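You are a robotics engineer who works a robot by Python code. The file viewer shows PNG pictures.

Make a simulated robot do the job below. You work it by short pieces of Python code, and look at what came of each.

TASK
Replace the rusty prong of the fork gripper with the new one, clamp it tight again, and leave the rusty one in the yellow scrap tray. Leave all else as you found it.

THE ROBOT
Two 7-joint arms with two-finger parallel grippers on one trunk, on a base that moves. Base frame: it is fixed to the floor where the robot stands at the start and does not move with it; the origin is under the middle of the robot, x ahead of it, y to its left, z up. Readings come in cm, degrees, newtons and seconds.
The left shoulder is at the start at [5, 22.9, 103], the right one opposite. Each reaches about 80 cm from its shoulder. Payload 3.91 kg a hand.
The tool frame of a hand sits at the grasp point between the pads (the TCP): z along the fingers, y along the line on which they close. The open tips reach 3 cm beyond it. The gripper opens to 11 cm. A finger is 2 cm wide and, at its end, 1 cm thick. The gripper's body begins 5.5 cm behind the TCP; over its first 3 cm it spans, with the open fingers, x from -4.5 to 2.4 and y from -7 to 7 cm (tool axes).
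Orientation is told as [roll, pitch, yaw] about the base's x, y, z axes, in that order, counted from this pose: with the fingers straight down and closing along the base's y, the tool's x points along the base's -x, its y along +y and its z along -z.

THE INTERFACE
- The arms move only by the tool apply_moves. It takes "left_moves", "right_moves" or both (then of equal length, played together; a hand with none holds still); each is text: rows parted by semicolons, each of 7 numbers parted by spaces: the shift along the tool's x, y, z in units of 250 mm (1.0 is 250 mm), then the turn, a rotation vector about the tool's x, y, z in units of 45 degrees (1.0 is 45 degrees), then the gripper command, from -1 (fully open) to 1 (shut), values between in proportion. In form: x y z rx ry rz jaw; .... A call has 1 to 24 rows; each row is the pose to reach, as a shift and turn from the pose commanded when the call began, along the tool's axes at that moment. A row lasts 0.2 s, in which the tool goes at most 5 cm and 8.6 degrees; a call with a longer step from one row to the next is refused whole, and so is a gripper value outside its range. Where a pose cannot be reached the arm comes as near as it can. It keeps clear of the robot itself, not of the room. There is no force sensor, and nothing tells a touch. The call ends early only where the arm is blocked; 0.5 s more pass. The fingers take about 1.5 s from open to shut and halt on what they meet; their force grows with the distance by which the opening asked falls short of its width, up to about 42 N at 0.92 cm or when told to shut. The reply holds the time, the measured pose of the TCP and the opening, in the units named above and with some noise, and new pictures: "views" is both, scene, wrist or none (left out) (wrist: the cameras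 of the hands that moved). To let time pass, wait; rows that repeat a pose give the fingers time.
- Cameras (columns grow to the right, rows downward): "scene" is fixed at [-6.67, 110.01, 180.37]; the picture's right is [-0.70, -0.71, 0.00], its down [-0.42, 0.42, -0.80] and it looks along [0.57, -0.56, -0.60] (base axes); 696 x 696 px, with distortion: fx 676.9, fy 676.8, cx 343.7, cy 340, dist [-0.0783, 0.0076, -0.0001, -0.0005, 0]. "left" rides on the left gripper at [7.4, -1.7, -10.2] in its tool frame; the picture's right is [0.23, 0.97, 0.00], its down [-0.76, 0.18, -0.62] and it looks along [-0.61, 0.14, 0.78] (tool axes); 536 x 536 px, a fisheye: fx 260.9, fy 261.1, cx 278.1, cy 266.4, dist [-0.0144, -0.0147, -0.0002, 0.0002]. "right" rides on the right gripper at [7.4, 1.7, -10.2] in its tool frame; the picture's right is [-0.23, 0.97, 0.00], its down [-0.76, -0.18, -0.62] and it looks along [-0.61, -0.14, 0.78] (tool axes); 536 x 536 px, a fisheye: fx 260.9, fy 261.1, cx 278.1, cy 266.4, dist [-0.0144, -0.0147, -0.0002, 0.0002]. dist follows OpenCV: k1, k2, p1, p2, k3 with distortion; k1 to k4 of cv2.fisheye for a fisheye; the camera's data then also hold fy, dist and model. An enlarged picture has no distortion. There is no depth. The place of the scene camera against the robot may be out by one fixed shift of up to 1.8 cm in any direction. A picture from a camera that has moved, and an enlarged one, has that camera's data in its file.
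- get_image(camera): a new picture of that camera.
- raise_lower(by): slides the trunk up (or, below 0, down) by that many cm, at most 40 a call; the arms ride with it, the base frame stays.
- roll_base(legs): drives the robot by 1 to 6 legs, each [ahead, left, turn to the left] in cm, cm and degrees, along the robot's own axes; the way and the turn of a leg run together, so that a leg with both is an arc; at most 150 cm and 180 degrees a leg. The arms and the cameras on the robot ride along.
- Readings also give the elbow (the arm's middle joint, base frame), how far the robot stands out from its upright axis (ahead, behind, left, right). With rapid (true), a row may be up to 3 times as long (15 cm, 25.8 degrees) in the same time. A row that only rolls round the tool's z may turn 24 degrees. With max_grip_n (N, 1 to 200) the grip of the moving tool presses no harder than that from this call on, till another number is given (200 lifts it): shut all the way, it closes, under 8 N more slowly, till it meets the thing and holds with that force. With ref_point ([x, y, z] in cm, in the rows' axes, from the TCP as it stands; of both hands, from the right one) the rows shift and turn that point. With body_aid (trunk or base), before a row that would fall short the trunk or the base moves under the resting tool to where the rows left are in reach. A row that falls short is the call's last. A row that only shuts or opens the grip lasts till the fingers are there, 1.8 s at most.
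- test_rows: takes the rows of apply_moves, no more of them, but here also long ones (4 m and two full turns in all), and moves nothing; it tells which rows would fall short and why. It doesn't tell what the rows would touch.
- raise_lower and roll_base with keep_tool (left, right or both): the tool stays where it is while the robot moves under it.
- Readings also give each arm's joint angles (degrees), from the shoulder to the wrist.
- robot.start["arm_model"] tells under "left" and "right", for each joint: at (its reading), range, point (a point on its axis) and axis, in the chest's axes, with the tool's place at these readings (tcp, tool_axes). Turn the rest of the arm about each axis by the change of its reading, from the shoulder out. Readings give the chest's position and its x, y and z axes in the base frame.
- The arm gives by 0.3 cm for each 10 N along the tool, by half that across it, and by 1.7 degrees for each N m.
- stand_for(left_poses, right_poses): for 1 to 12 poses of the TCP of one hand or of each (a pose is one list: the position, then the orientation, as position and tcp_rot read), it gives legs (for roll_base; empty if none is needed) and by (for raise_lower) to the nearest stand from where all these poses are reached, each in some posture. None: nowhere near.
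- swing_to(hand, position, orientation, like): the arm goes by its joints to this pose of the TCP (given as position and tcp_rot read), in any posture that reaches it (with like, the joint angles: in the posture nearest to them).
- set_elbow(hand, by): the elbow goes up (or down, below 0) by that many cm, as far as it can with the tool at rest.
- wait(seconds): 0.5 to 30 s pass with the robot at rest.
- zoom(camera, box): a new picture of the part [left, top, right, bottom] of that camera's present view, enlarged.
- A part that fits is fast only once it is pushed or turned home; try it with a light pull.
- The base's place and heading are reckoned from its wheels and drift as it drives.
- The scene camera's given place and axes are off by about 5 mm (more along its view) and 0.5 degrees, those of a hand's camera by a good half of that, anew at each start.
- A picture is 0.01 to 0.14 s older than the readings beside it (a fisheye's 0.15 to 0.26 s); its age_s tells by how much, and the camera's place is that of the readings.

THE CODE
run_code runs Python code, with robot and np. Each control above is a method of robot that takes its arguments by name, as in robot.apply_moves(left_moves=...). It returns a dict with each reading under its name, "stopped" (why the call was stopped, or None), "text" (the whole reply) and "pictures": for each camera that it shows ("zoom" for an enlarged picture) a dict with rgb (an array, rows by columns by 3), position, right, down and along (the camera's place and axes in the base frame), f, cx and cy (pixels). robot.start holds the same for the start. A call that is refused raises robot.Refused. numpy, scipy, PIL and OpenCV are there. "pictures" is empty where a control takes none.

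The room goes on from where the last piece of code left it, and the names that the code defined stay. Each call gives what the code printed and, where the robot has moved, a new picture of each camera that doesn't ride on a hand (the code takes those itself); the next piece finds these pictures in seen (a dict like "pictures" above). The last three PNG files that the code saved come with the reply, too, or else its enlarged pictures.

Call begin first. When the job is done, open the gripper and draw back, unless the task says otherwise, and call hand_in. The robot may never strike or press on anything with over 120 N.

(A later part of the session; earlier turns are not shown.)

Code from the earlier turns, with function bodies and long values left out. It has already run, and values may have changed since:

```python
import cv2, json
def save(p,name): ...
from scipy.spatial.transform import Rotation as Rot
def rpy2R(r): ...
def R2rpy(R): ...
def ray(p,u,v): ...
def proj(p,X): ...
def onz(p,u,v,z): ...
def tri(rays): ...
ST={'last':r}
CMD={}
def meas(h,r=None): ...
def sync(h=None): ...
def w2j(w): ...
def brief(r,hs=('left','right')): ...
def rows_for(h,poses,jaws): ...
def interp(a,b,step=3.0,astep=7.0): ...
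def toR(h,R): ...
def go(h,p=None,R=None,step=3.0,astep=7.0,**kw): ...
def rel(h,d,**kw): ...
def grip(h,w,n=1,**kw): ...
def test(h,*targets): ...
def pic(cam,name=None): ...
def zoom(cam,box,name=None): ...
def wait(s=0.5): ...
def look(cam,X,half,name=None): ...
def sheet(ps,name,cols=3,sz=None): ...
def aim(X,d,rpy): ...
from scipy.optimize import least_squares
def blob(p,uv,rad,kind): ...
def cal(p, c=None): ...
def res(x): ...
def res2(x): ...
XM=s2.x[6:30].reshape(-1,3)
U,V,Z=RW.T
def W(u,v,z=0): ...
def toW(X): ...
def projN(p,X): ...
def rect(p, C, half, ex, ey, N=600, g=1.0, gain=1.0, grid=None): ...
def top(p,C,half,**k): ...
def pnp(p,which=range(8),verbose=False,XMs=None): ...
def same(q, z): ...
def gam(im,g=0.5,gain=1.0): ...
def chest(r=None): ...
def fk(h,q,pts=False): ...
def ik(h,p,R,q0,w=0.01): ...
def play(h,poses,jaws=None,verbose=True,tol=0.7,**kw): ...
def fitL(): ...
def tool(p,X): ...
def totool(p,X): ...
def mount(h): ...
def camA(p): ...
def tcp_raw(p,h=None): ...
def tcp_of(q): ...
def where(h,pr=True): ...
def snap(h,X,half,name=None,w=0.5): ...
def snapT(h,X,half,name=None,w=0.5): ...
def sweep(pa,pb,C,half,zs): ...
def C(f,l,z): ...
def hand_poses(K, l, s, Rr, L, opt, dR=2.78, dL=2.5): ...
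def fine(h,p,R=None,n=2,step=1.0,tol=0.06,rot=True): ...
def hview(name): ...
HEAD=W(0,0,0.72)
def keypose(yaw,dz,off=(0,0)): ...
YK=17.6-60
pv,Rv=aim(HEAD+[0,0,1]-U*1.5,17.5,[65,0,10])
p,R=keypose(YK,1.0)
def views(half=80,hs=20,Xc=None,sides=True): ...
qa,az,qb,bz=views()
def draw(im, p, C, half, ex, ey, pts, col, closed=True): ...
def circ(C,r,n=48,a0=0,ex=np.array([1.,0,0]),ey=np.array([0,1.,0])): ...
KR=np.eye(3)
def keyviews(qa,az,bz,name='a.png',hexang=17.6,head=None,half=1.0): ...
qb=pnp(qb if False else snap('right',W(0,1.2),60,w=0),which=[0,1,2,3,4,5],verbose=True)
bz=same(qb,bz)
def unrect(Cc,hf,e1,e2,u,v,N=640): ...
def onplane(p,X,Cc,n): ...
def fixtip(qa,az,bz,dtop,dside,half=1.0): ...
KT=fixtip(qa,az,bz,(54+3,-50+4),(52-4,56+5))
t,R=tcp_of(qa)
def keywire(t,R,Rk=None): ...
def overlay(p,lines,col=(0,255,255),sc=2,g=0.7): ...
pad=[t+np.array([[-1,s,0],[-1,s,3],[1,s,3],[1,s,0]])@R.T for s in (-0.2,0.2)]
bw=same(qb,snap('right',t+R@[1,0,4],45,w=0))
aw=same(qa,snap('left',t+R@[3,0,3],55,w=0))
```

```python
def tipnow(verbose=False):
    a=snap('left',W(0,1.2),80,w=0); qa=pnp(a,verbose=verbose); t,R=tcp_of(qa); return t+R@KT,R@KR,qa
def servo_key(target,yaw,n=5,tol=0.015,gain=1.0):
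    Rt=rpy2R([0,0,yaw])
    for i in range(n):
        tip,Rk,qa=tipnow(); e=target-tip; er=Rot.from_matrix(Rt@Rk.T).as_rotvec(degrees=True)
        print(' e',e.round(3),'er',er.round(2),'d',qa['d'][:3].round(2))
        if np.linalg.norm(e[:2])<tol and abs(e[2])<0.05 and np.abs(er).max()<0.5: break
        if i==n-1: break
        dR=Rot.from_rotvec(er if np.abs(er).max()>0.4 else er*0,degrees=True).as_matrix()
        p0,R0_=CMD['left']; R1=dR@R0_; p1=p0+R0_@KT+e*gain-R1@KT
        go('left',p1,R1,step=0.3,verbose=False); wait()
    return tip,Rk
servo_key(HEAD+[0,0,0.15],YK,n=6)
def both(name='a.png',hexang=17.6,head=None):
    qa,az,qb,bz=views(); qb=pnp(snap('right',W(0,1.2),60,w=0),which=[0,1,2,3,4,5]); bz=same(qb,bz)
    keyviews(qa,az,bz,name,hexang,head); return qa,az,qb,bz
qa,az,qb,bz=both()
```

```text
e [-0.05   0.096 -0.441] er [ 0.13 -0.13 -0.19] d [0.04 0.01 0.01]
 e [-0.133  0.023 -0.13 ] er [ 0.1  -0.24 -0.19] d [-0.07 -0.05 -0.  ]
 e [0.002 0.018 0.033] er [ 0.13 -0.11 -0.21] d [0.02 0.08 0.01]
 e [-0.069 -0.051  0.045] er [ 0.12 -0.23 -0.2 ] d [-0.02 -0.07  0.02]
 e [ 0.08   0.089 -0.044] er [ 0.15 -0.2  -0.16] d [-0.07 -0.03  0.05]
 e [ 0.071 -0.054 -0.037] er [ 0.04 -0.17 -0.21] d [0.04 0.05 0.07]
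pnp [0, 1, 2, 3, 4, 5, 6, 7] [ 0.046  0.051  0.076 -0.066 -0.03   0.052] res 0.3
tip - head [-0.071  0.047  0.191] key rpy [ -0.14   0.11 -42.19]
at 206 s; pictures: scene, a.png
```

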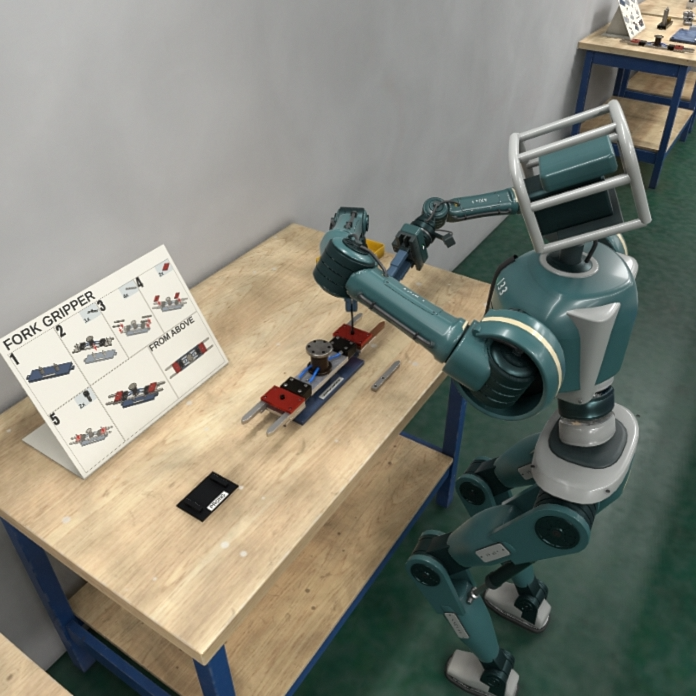

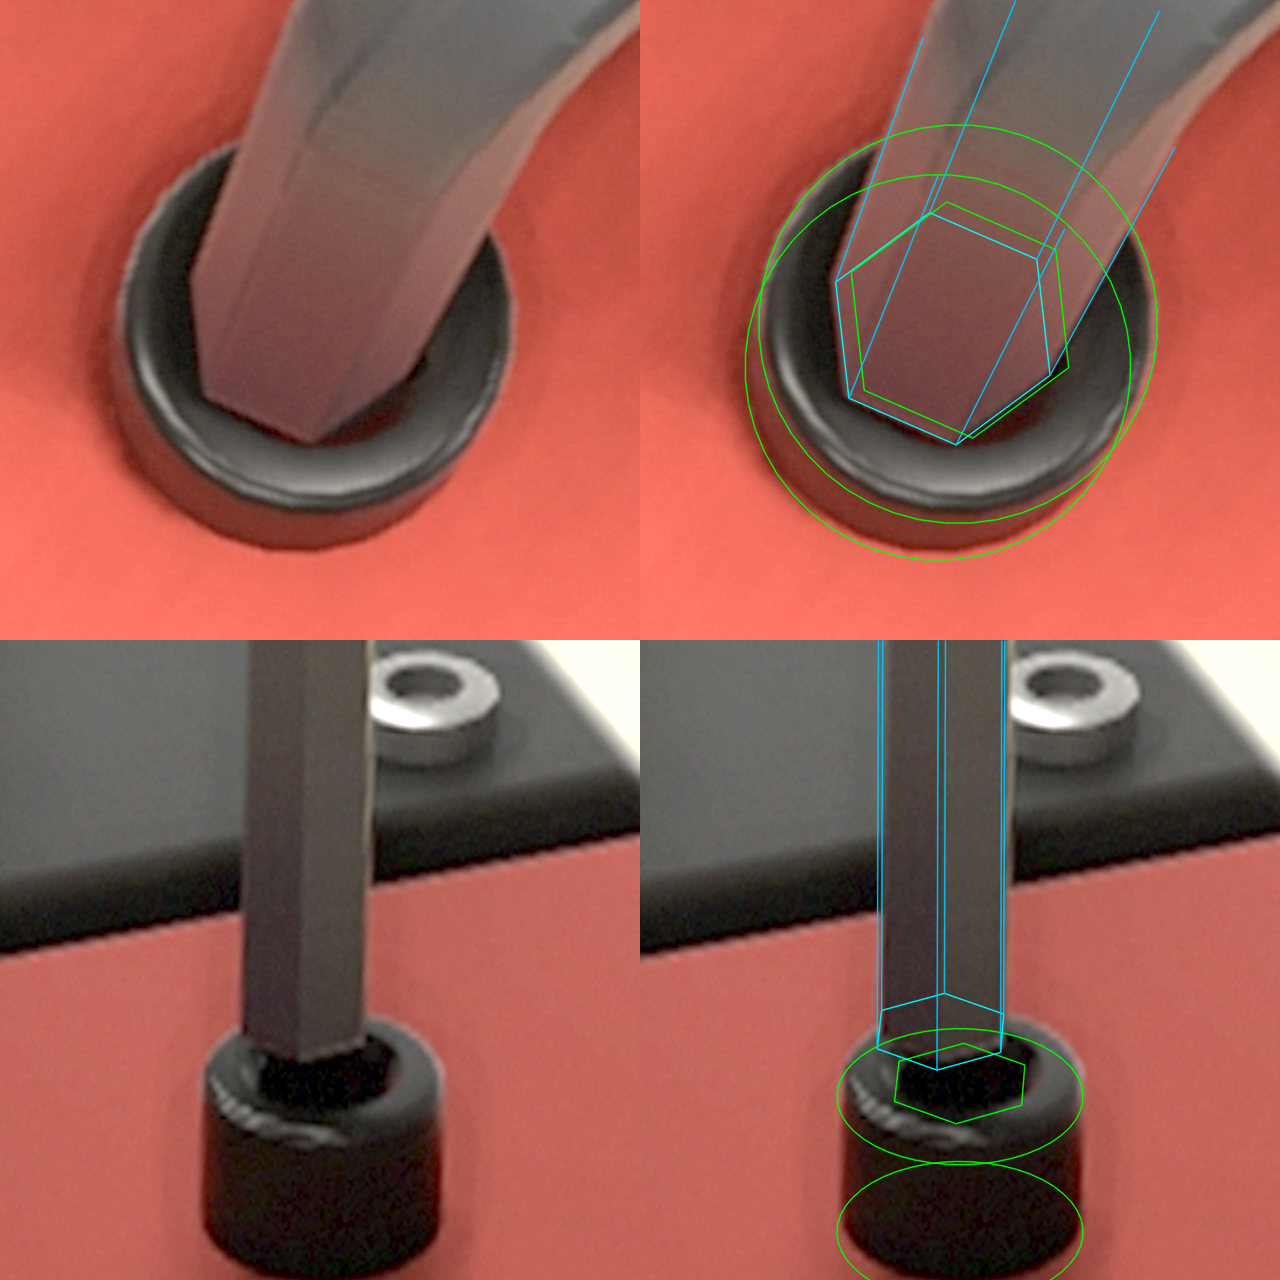

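```python
t,R=tcp_of(qa); d=HEAD-bz['position']; d[2]=0; d/=np.linalg.norm(d)
KR=R.T@Rot.from_rotvec(d*0.85,degrees=True).as_matrix()@R
def cmdtip(): return CMD['left'][0]+CMD['left'][1]@KT
def settip(X,R=None,step=0.3):
    R=CMD['left'][1] if R is None else R
    go('left',X-R@KT,R,step=step,verbose=False); wait()
tip,Rk,qa=tipnow(); dR=rpy2R([0,0,YK])@Rk.T
off=tip-cmdtip(); print('offset',off)
settip(HEAD+[0,0,0.15]-off,dR@CMD['left'][1])
offs=[]
for i in range(4):
    tip,Rk,qa=tipnow(); offs.append(tip-cmdtip()); print((tip-HEAD).round(3),offs[-1].round(3),R2rpy(Rk).round(2))
    settip(HEAD+[0,0,0.15 if i%2 else 0.2]-np.mean(offs,0))
off=np.mean(offs,0)
for dz in (0.05,-0.05,-0.15):
    settip(HEAD+[0,0,dz]-off,step=0.1); tip,Rk,qa=tipnow(); print(dz,(tip-HEAD).round(3),R2rpy(Rk).round(2))
qa,az,qb,bz=both()
```

```text
offset [-0.078 -0.005 -0.072]
[ 0.063 -0.029  0.162] [-0.016 -0.033 -0.06 ] [  0.05  -0.04 -42.24]
[0.019 0.031 0.196] [ 0.004 -0.003 -0.063] [  0.06  -0.03 -42.22]
[0.013 0.018 0.193] [ 0.007  0.    -0.019] [  0.04  -0.03 -42.25]
[0.021 0.022 0.292] [0.02  0.01  0.045] [  0.05   0.02 -42.23]
0.05 [ 0.057 -0.024  0.1  ] [  0.02  -0.11 -42.26]
-0.05 [ 0.064 -0.014 -0.01 ] [  0.12   0.03 -42.21]
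-0.15 [ 0.056 -0.056 -0.03 ] [  0.08   0.26 -42.21]
pnp [0, 1, 2, 3, 4, 5, 6, 7] [ 0.061 -0.053  0.076 -0.035  0.044 -0.029] res 0.32
tip - head [ 0.056 -0.056 -0.03 ] key rpy [  0.08   0.25 -42.2 ]
at 214 s; pictures: scene, a.png
```

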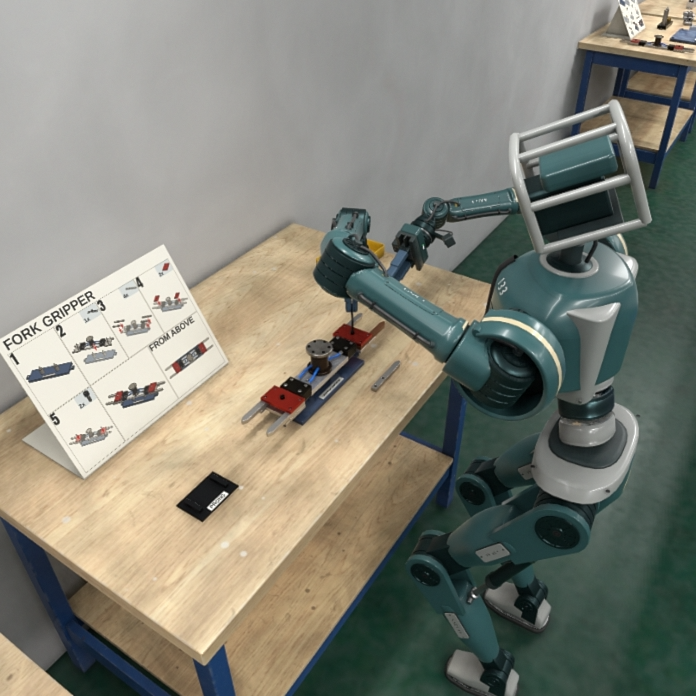

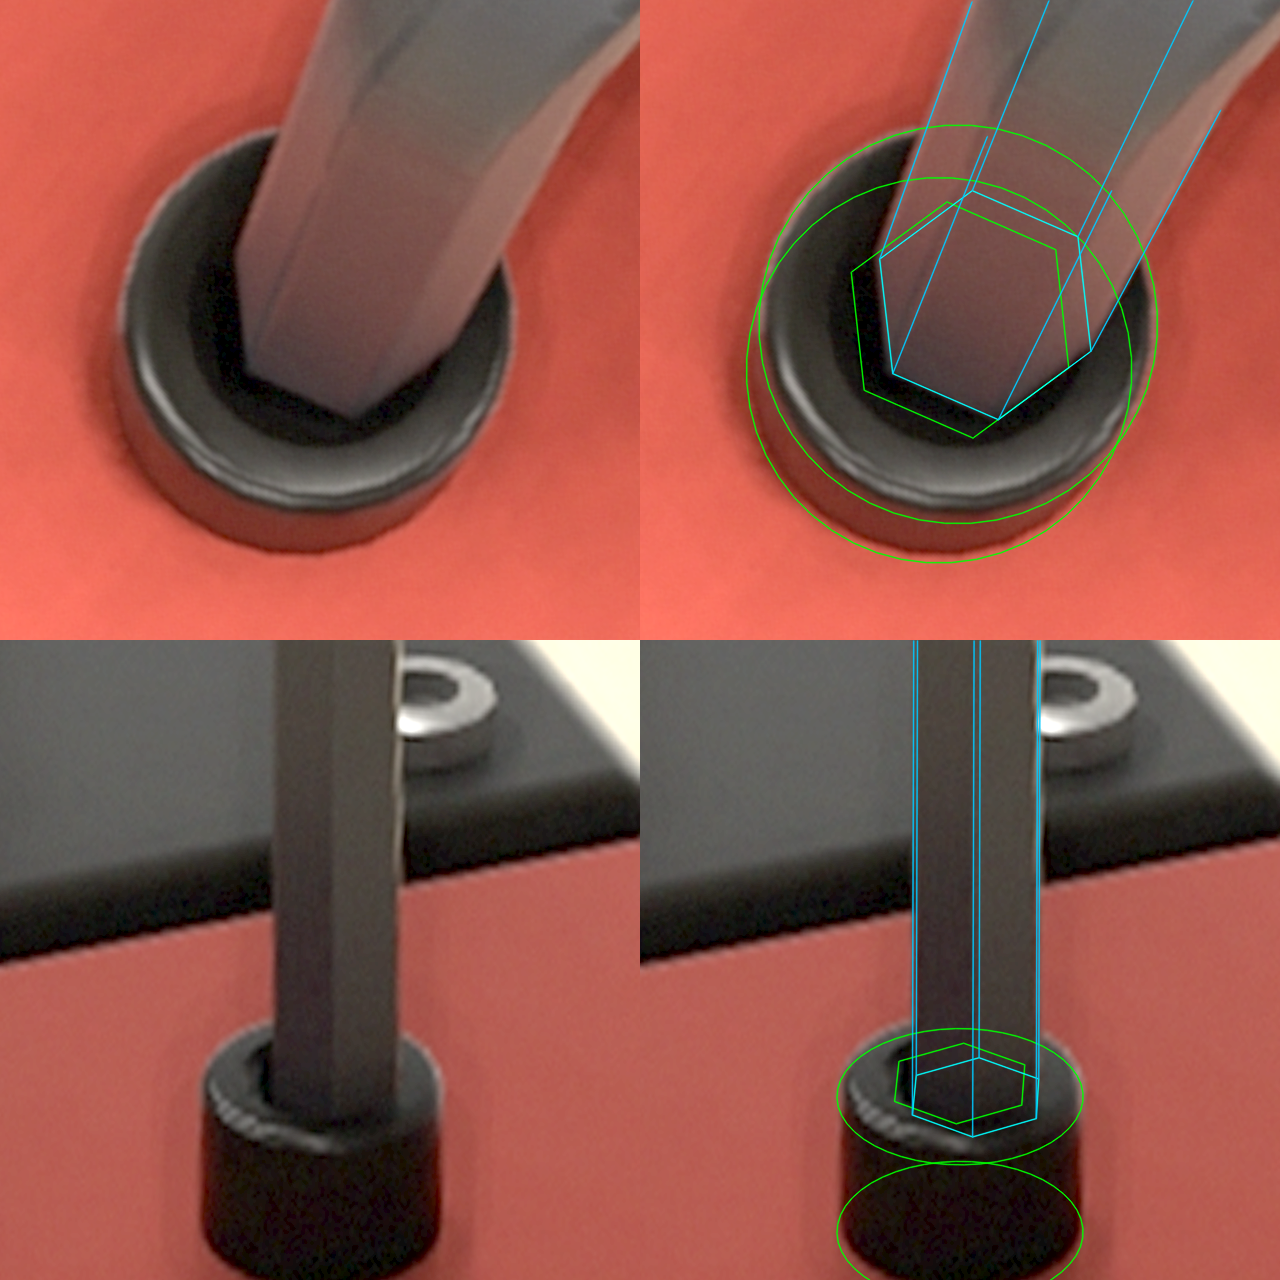

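```python
AX=HEAD+[0.012,0.003,0]
for i in range(6):
    tip,Rk,qa=tipnow(); e=AX-tip; print((tip-AX).round(3),(cmdtip()-AX).round(3),R2rpy(Rk).round(2))
    if tip[2]-AX[2]<-0.1: break
    settip(cmdtip()+[e[0]*0.8,e[1]*0.8,0],step=0.1)
tip,Rk,qa=tipnow();print((tip-AX).round(3),(cmdtip()-AX).round(3))
qa,az,qb,bz=both()
```

```text
[ 0.044 -0.059 -0.033] [-0.016  0.004 -0.126] [  0.08   0.25 -42.2 ]
[ 0.042 -0.056 -0.041] [-0.051  0.051 -0.126] [  0.08   0.01 -42.21]
[ 0.004 -0.01  -0.105] [-0.085  0.095 -0.126] [  0.03  -0.07 -42.23]
[ 0.005 -0.01  -0.108] [-0.085  0.095 -0.126]
pnp [0, 1, 2, 3, 4, 5, 6, 7] [-0.095 -0.01   0.033 -0.02  -0.029 -0.062] res 0.33
tip - head [ 0.008 -0.009 -0.096] key rpy [  0.05  -0.04 -42.25]
at 217 s; pictures: scene, a.png
```

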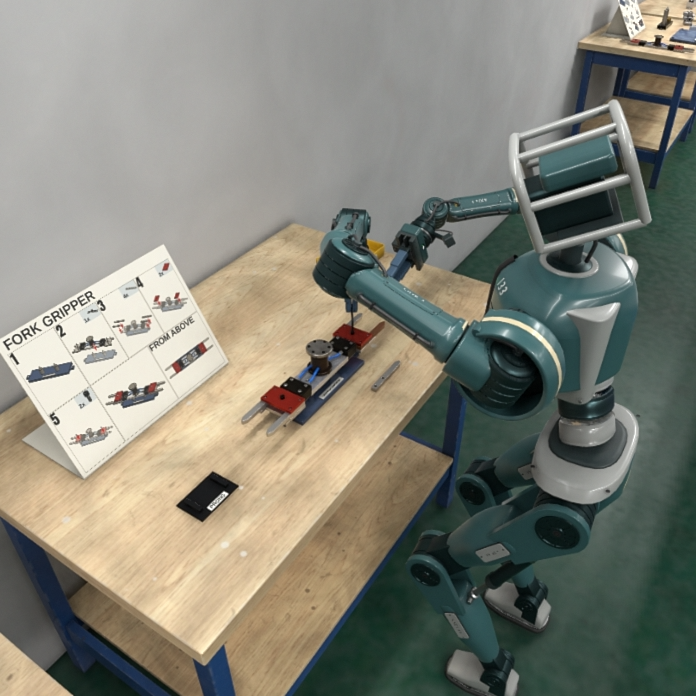

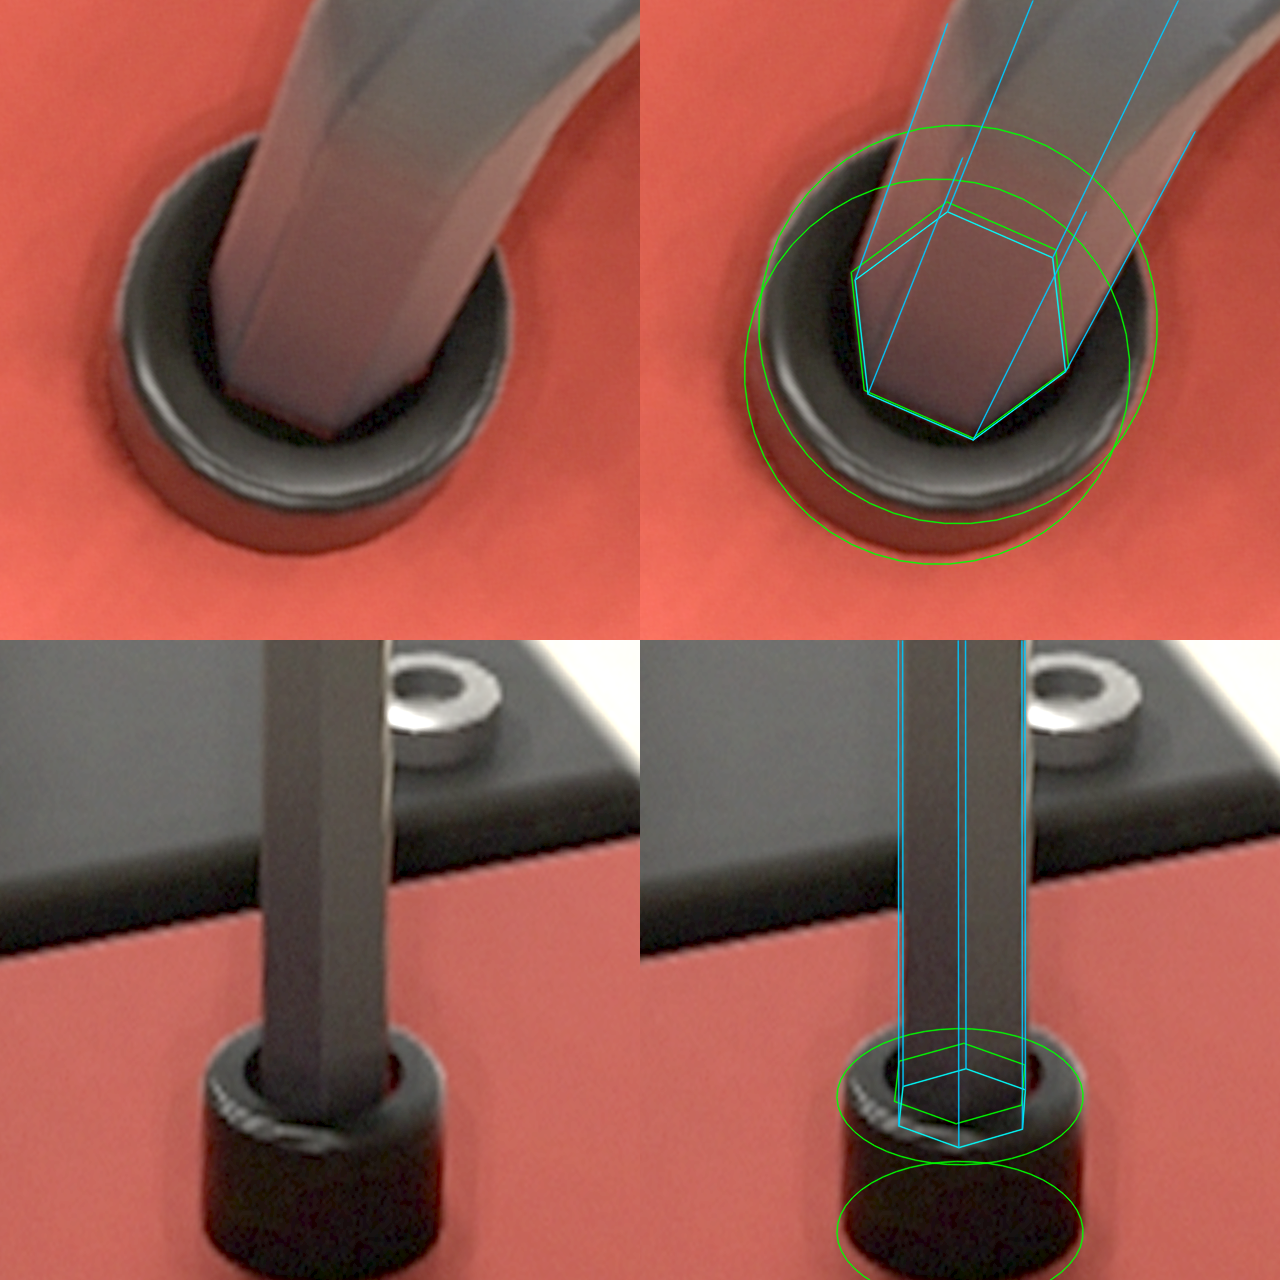

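```python
for dz in (-0.25,-0.35,-0.45,-0.55):
    settip(AX+[-0.04,0.04,dz],step=0.1); tip,Rk,qa=tipnow(); print(dz,(tip-AX).round(3),R2rpy(Rk).round(2))
    if tip[2]-AX[2]-dz>0.17: break
qa,az,qb,bz=both()
```

```text
-0.25 [-0.007 -0.027 -0.209] [  0.1    0.01 -42.24]
-0.35 [-0.006 -0.017 -0.352] [  0.16  -0.02 -42.24]
-0.45 [-0.01  -0.015 -0.355] [  0.17   0.08 -42.24]
-0.55 [-0.012 -0.019 -0.35 ] [  0.24   0.14 -42.27]
pnp [0, 1, 2, 3, 4, 5, 6, 7] [-0.001  0.042  0.002 -0.013 -0.024 -0.012] res 0.25
tip - head [ 0.001 -0.016 -0.352] key rpy [  0.24   0.14 -42.27]
at 221 s; pictures: scene, a.png
```

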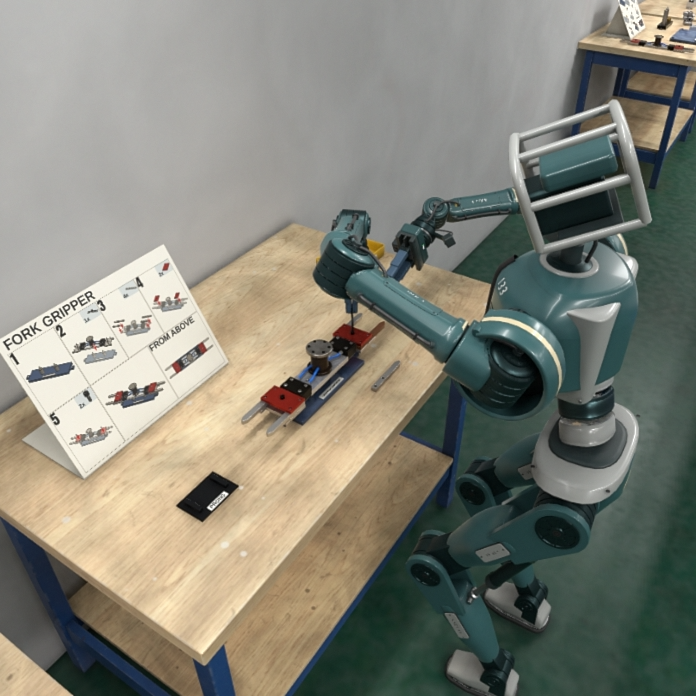

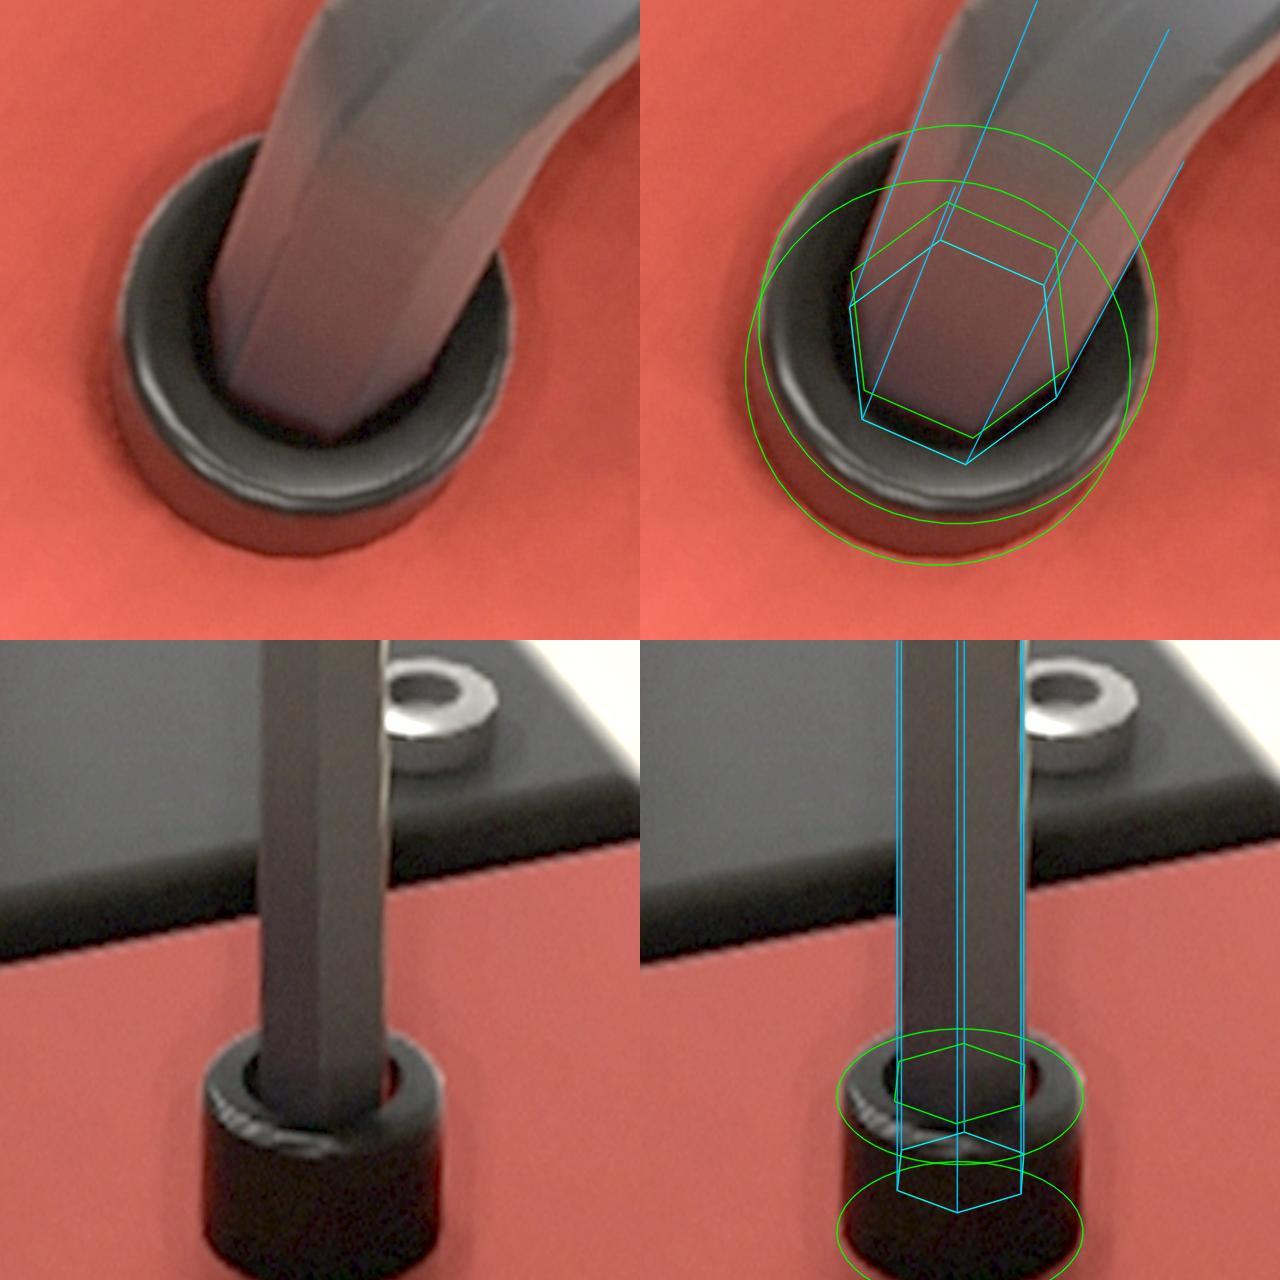

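```python
def turn(da,dz=0,astep=2.0):
    X=cmdtip(); R=CMD['left'][1]; n=max(1,int(np.ceil(abs(da)/astep))); poses=[]
    for k in range(1,n+1):
        Rk=Rot.from_euler('z',da*k/n,degrees=True).as_matrix()@R; poses.append((X+[0,0,dz*k/n]-Rk@KT,Rk))
    play('left',poses,verbose=False); wait()
def state():
    tip,Rk,qa=tipnow(); t,R=tcp_of(qa); cy=R2rpy(CMD['left'][1]@KR)[2]; ay=R2rpy(Rk)
    print('cmd yaw %.1f act %s lag %.2f'%(cy,ay.round(2),cy-ay[2]),'tip-ax(tool)',((tip-AX)@R).round(3),'tcp-cmd(tool)',((t-CMD['left'][0])@R).round(2),'w',ST['last']['left_gripper_width'])
    return cy-ay[2]
settip(AX+[-0.02,0.0,-0.45],step=0.1); state()
for i in range(6):
    turn(2); lag=state()
    if abs(lag)>2: break
qa,az,qb,bz=both()
```

```text
cmd yaw -42.6 act [  0.24   0.09 -42.28] lag -0.33 tip-ax(tool) [-0.001 -0.027  0.357] tcp-cmd(tool) [-0.04  0.01 -0.08] w 0.38
cmd yaw -40.6 act [ -0.01   0.05 -40.34] lag -0.27 tip-ax(tool) [0.006 0.006 0.359] tcp-cmd(tool) [-0.03  0.06 -0.08] w 0.38
cmd yaw -38.6 act [ -0.02   0.28 -38.51] lag -0.09 tip-ax(tool) [-0.001  0.005  0.364] tcp-cmd(tool) [-0.06  0.05 -0.06] w 0.38
cmd yaw -36.6 act [ -0.2    0.07 -36.43] lag -0.18 tip-ax(tool) [-0.001  0.004  0.361] tcp-cmd(tool) [-0.04  0.07 -0.08] w 0.38
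cmd yaw -34.6 act [  0.3    0.39 -34.45] lag -0.16 tip-ax(tool) [-0.021 -0.041  0.381] tcp-cmd(tool) [-0.09 -0.03 -0.03] w 0.38
cmd yaw -32.6 act [  0.21   0.41 -32.36] lag -0.24 tip-ax(tool) [-0.031 -0.038  0.389] tcp-cmd(tool) [-0.1  -0.01 -0.02] w 0.38
cmd yaw -30.6 act [  0.11   0.09 -30.34] lag -0.27 tip-ax(tool) [-0.028 -0.04   0.393] tcp-cmd(tool) [-0.07 -0.   -0.04] w 0.38
pnp [0, 1, 2, 3, 4, 5, 6, 7] [-0.042 -0.034 -0.015 -0.003 -0.032 -0.137] res 2.7
tip - head [ 0.025 -0.043 -0.39 ] key rpy [  0.09   0.08 -30.34]
at 229 s; pictures: scene, a.png
```

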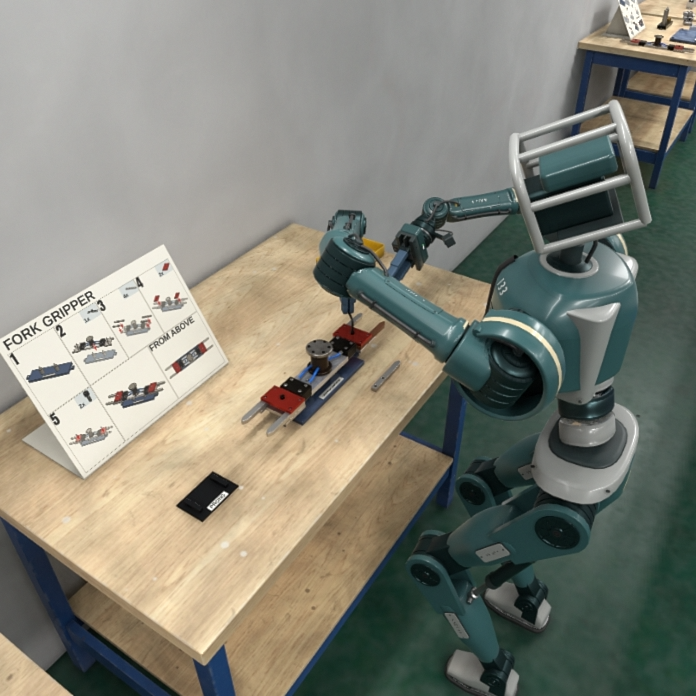

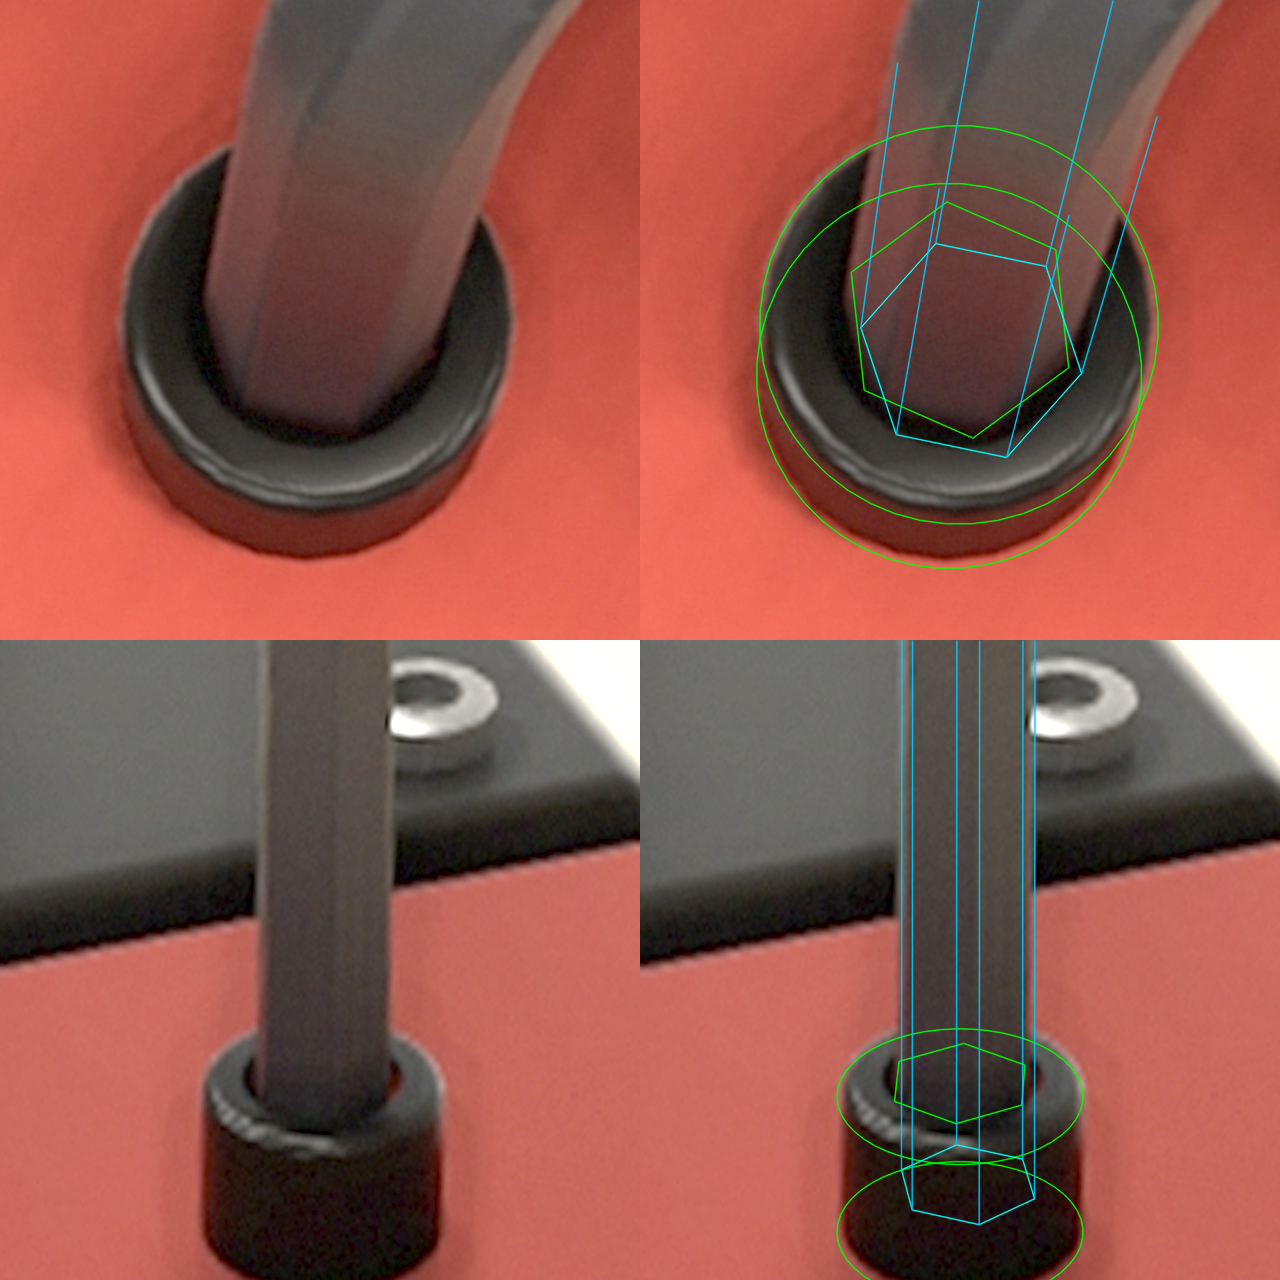

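```python
def pnp(p,which=range(8),verbose=False,XMs=None):
    XMs=XM if XMs is None else XMs
    q0=cal(p); q=q0
    for it in range(2):
        obs=[]
        for j in which:
            uv=proj(q,XMs[j]); sc=q['f']/((XMs[j]-q['position'])@q['along'])
            rad=(0.25 if j<4 else 0.55)*sc
            if min(uv)<rad or max(uv)>p['rgb'].shape[0]-rad: continue
            c=blob(p,uv,rad,'pin' if j<4 else 'w')
            if c is not None and np.linalg.norm(c-uv)<0.3*sc: obs.append((j,c))
        while True:
            f=lambda x: np.concatenate([(proj(cal(q0,x),XMs[j])-c)/0.3 for j,c in obs]+[x[:3]/0.07,x[3:]/0.12])
            s=least_squares(f,np.zeros(6),loss='soft_l1')
            r=np.linalg.norm(s.fun[:2*len(obs)].reshape(-1,2),axis=1)*0.3
            if len(obs)>3 and r.max()>0.8: obs.pop(int(np.argmax(r)))
            else: break
        q=cal(q0,s.x)
    if verbose: print('pnp',[j for j,c in obs],s.x,'res',r.max().round(2) if len(r) else None)
    q['d']=s.x; q['n']=len(obs)
    return q
state()
for i in range(8):
    turn(2); lag=state()
    if abs(lag)>1.5: break
qa,az,qb,bz=both()
```

```text
cmd yaw -30.6 act [  0.1    0.09 -30.36] lag -0.25 tip-ax(tool) [-0.03  -0.039  0.39 ] tcp-cmd(tool) [-0.07 -0.   -0.04] w 0.38
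cmd yaw -28.6 act [  0.02   0.33 -28.32] lag -0.29 tip-ax(tool) [-0.029 -0.034  0.399] tcp-cmd(tool) [-0.09  0.01 -0.02] w 0.38
cmd yaw -26.6 act [ -0.08  -0.13 -26.56] lag -0.05 tip-ax(tool) [-0.028 -0.039  0.394] tcp-cmd(tool) [-0.05 -0.   -0.06] w 0.38
cmd yaw -24.6 act [ -0.01   0.01 -24.65] lag 0.04 tip-ax(tool) [-0.028 -0.054  0.395] tcp-cmd(tool) [-0.06 -0.03 -0.05] w 0.38
cmd yaw -22.6 act [  0.11   0.03 -22.44] lag -0.16 tip-ax(tool) [-0.032 -0.081  0.409] tcp-cmd(tool) [-0.07 -0.05 -0.03] w 0.38
cmd yaw -20.6 act [  0.18  -0.01 -20.44] lag -0.17 tip-ax(tool) [-0.032 -0.08   0.402] tcp-cmd(tool) [-0.07 -0.06 -0.04] w 0.38
cmd yaw -18.6 act [  0.29   0.28 -18.47] lag -0.14 tip-ax(tool) [-0.035 -0.081  0.401] tcp-cmd(tool) [-0.1  -0.07 -0.02] w 0.38
cmd yaw -16.6 act [  0.14  -0.08 -16.52] lag -0.09 tip-ax(tool) [-0.033 -0.089  0.41 ] tcp-cmd(tool) [-0.06 -0.07 -0.04] w 0.38
cmd yaw -14.6 act [  0.3    0.02 -14.6 ] lag -0.01 tip-ax(tool) [-0.034 -0.089  0.4  ] tcp-cmd(tool) [-0.07 -0.09 -0.04] w 0.38
pnp [0, 1, 2, 4, 5, 6, 7] [-0.016  0.001  0.131  0.005 -0.062  0.004] res 0.43
tip - head [ 0.029 -0.088 -0.4  ] key rpy [  0.3    0.02 -14.6 ]
at 238 s; pictures: scene, a.png
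```

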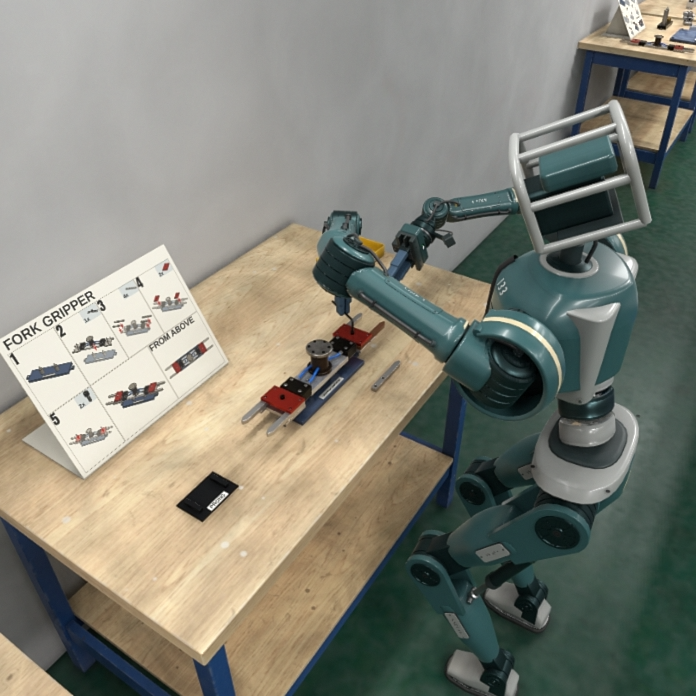

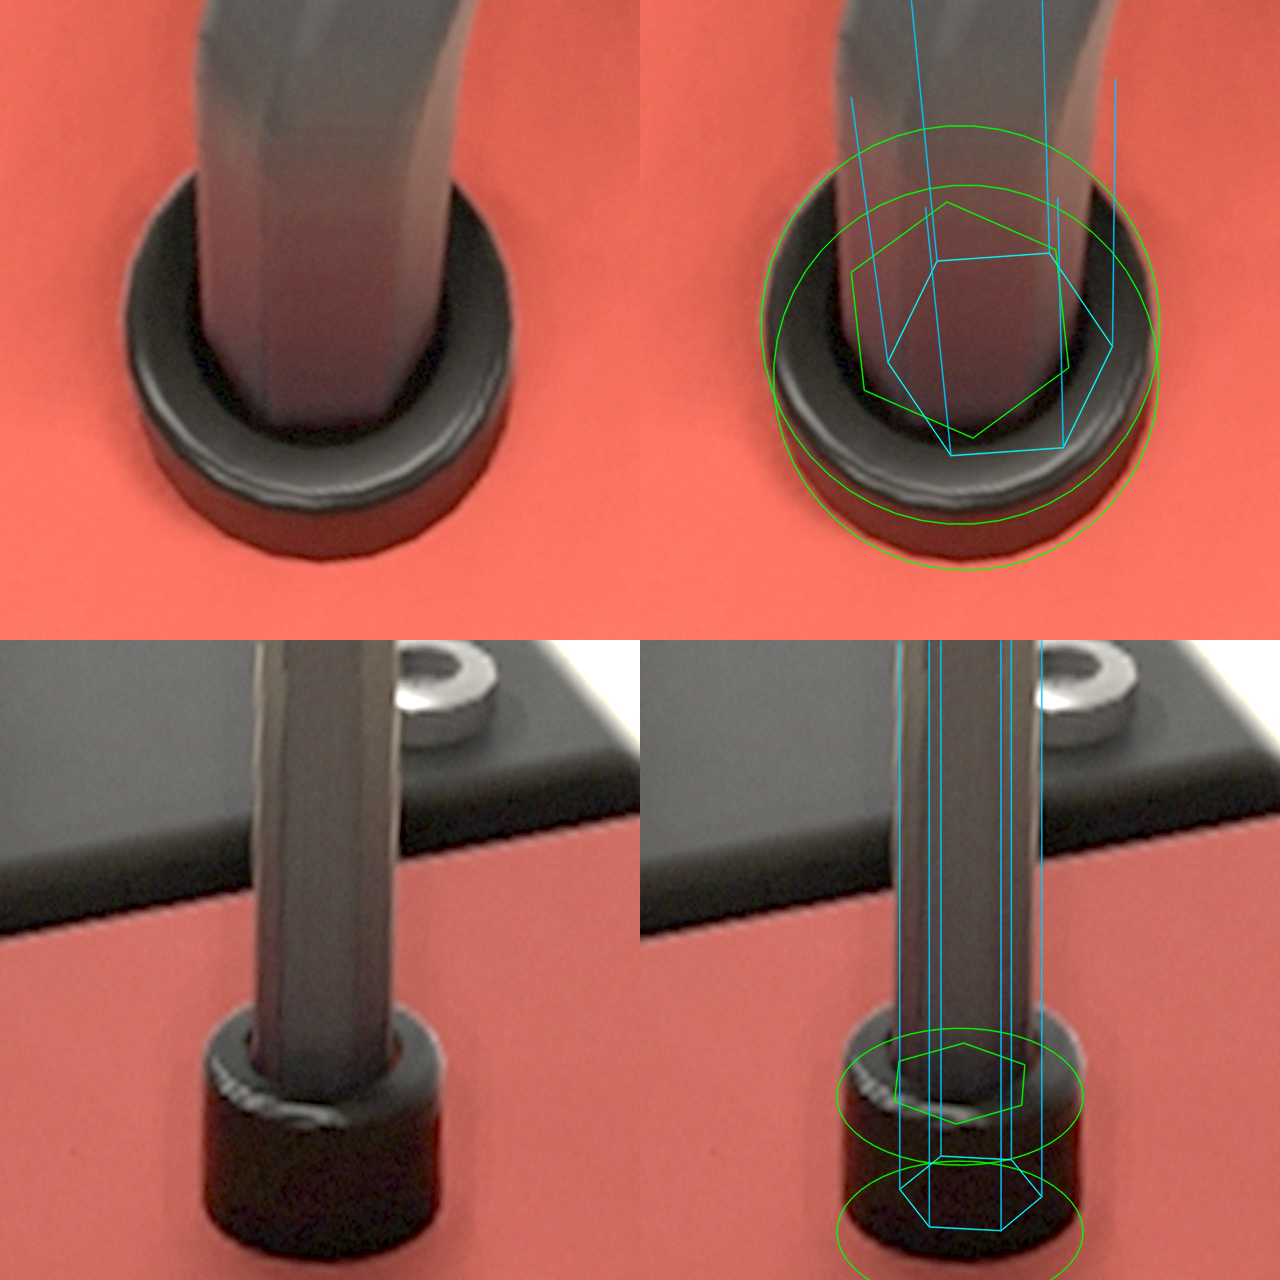

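```python
for i in range(9):
    turn(6,dz=0.002); lag=state()
    if abs(lag)>1.5: break
qa,az,qb,bz=both()
```

```text
cmd yaw -8.6 act [ 0.14  0.06 -8.52] lag -0.09 tip-ax(tool) [-0.036 -0.104  0.399] tcp-cmd(tool) [-0.08 -0.09 -0.04] w 0.38
cmd yaw -2.6 act [ 0.12  0.35 -2.45] lag -0.16 tip-ax(tool) [-0.04  -0.12   0.398] tcp-cmd(tool) [-0.11 -0.1  -0.01] w 0.38
cmd yaw 3.4 act [-0.15  0.11  3.58] lag -0.19 tip-ax(tool) [-0.042 -0.086  0.4  ] tcp-cmd(tool) [-0.09 -0.04 -0.03] w 0.38
cmd yaw 9.4 act [ 0.11 -0.1   9.34] lag 0.05 tip-ax(tool) [-0.042 -0.091  0.402] tcp-cmd(tool) [-0.07 -0.09 -0.04] w 0.38
cmd yaw 15.4 act [ 0.46 -0.25 15.43] lag -0.04 tip-ax(tool) [-0.042 -0.102  0.396] tcp-cmd(tool) [-0.05 -0.13 -0.06] w 0.38
cmd yaw 21.4 act [ 0.26 -0.2  21.54] lag -0.15 tip-ax(tool) [-0.039 -0.096  0.391] tcp-cmd(tool) [-0.05 -0.1  -0.05] w 0.38
cmd yaw 27.4 act [ 0.45  0.14 27.56] lag -0.17 tip-ax(tool) [-0.041 -0.111  0.381] tcp-cmd(tool) [-0.09 -0.13 -0.04] w 0.38
cmd yaw 33.4 act [ 0.45  0.26 33.62] lag -0.23 tip-ax(tool) [-0.039 -0.128  0.393] tcp-cmd(tool) [-0.1  -0.15 -0.01] w 0.38
cmd yaw 39.4 act [ 0.16  0.05 39.89] lag -0.49 tip-ax(tool) [-0.038 -0.119  0.398] tcp-cmd(tool) [-0.08 -0.09 -0.02] w 0.38
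pnp [0, 1, 3, 4, 6, 7] [-0.017  0.08  -0.023 -0.026  0.041 -0.023] res 0.5
tip - head [ 0.118 -0.056 -0.398] key rpy [ 0.16  0.06 39.89]
at 251 s; pictures: scene, a.png
```

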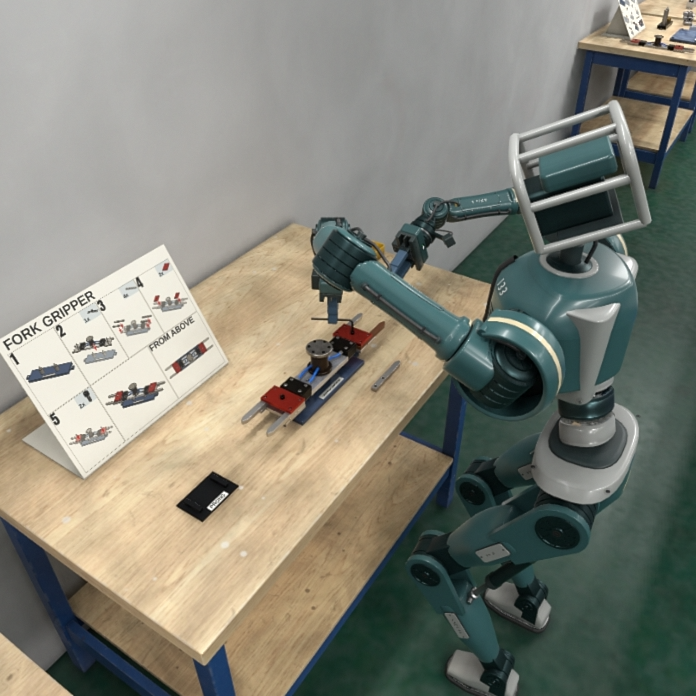

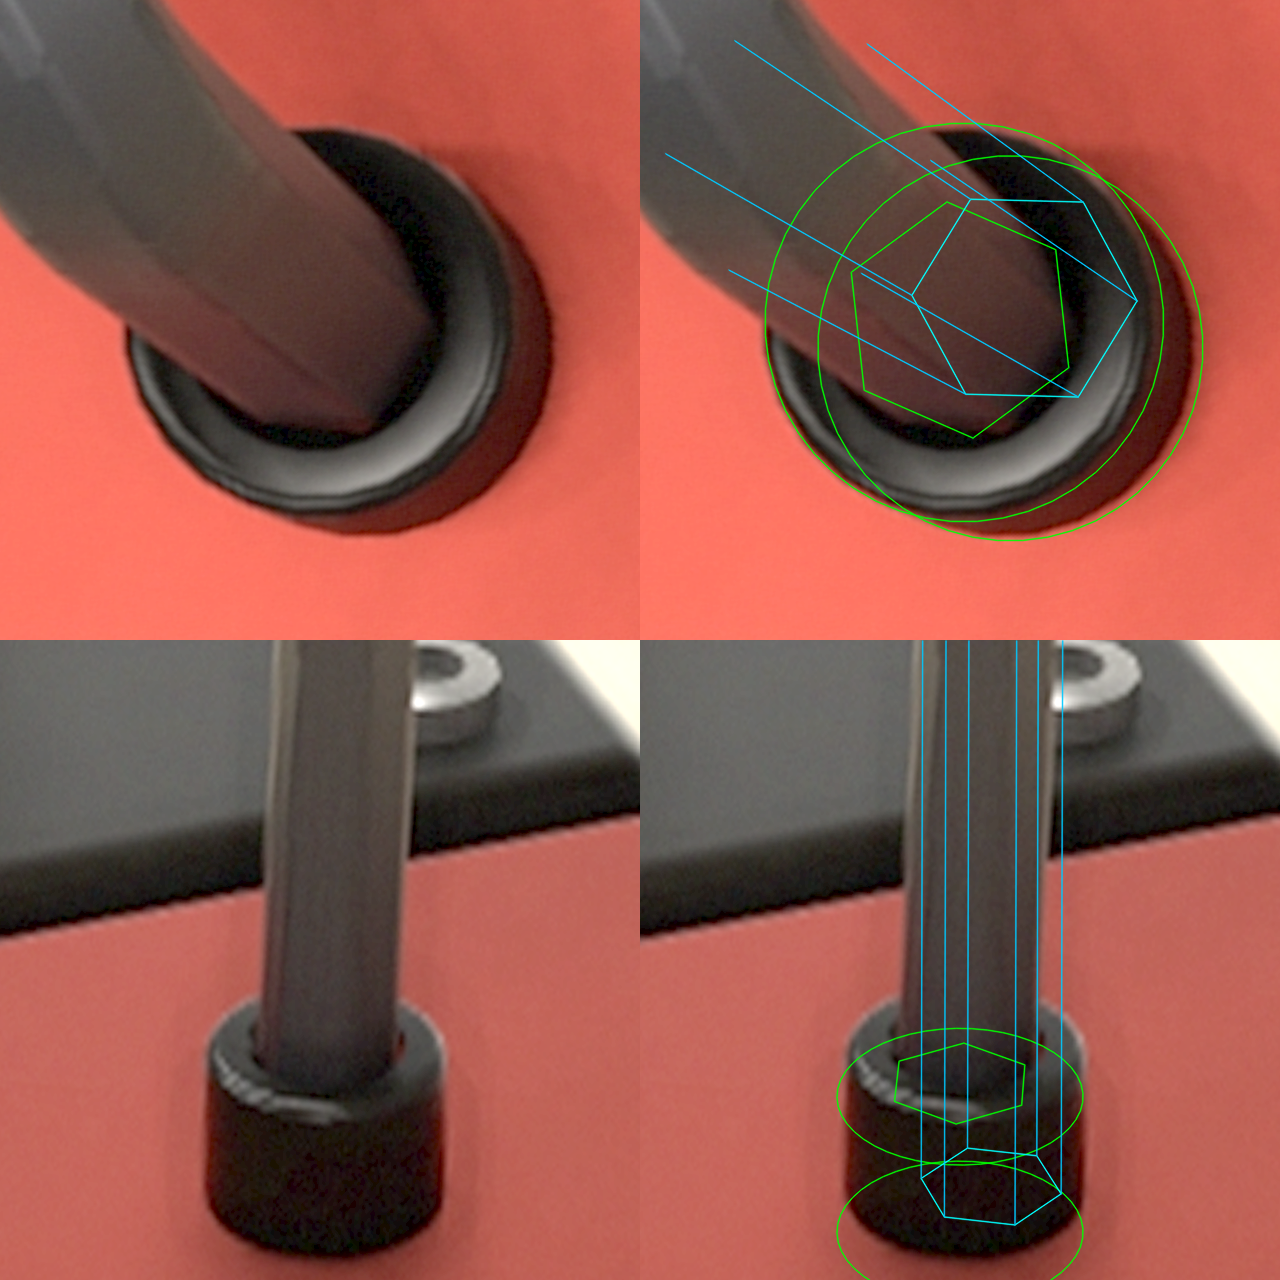

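```python
for i in range(3):
    turn(8,dz=0.003); lag=state()
turn(-4); state()
for dz in (0.25,0.25,0.3):
    settip(cmdtip()+[0,0,dz],step=0.1); state()
settip(cmdtip()+[0,0,1.5],step=0.5)
qa,az,qb,bz=both(hexang=R2rpy(CMD['left'][1]@KR)[2])
```

```text
cmd yaw 47.4 act [-0.33 -0.27 47.65] lag -0.25 tip-ax(tool) [-0.035 -0.085  0.393] tcp-cmd(tool) [-0.04 -0.03 -0.05] w 0.38
cmd yaw 55.4 act [ 0.04  0.01 55.82] lag -0.42 tip-ax(tool) [-0.036 -0.054  0.387] tcp-cmd(tool) [-0.07 -0.02 -0.03] w 0.38
cmd yaw 63.4 act [ 0.21 -0.29 63.49] lag -0.10 tip-ax(tool) [-0.038 -0.081  0.379] tcp-cmd(tool) [-0.03 -0.09 -0.06] w 0.38
cmd yaw 59.4 act [ 0.1  -0.34 59.42] lag -0.03 tip-ax(tool) [-0.025 -0.138  0.375] tcp-cmd(tool) [-0.02 -0.14 -0.07] w 0.38
cmd yaw 59.4 act [ 0.21 -0.39 59.45] lag -0.06 tip-ax(tool) [-0.02  -0.146  0.182] tcp-cmd(tool) [-0.   -0.16 -0.01] w 0.38
cmd yaw 59.4 act [-0.16 -0.08 59.73] lag -0.33 tip-ax(tool) [-0.027 -0.134 -0.081] tcp-cmd(tool) [-0.04 -0.09 -0.  ] w 0.38
cmd yaw 59.4 act [-0.16 -0.29 59.76] lag -0.37 tip-ax(tool) [-0.085 -0.242 -0.407] tcp-cmd(tool) [-0.07 -0.2  -0.04] w 0.38
pnp [1, 2, 3] [ 0.012  0.031 -0.043 -0.018 -0.021  0.096] res 0.7
tip - head [-0.019 -0.216  1.855] key rpy [ 0.11 -0.27 59.41]
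at 264 s; pictures: scene, a.png
```

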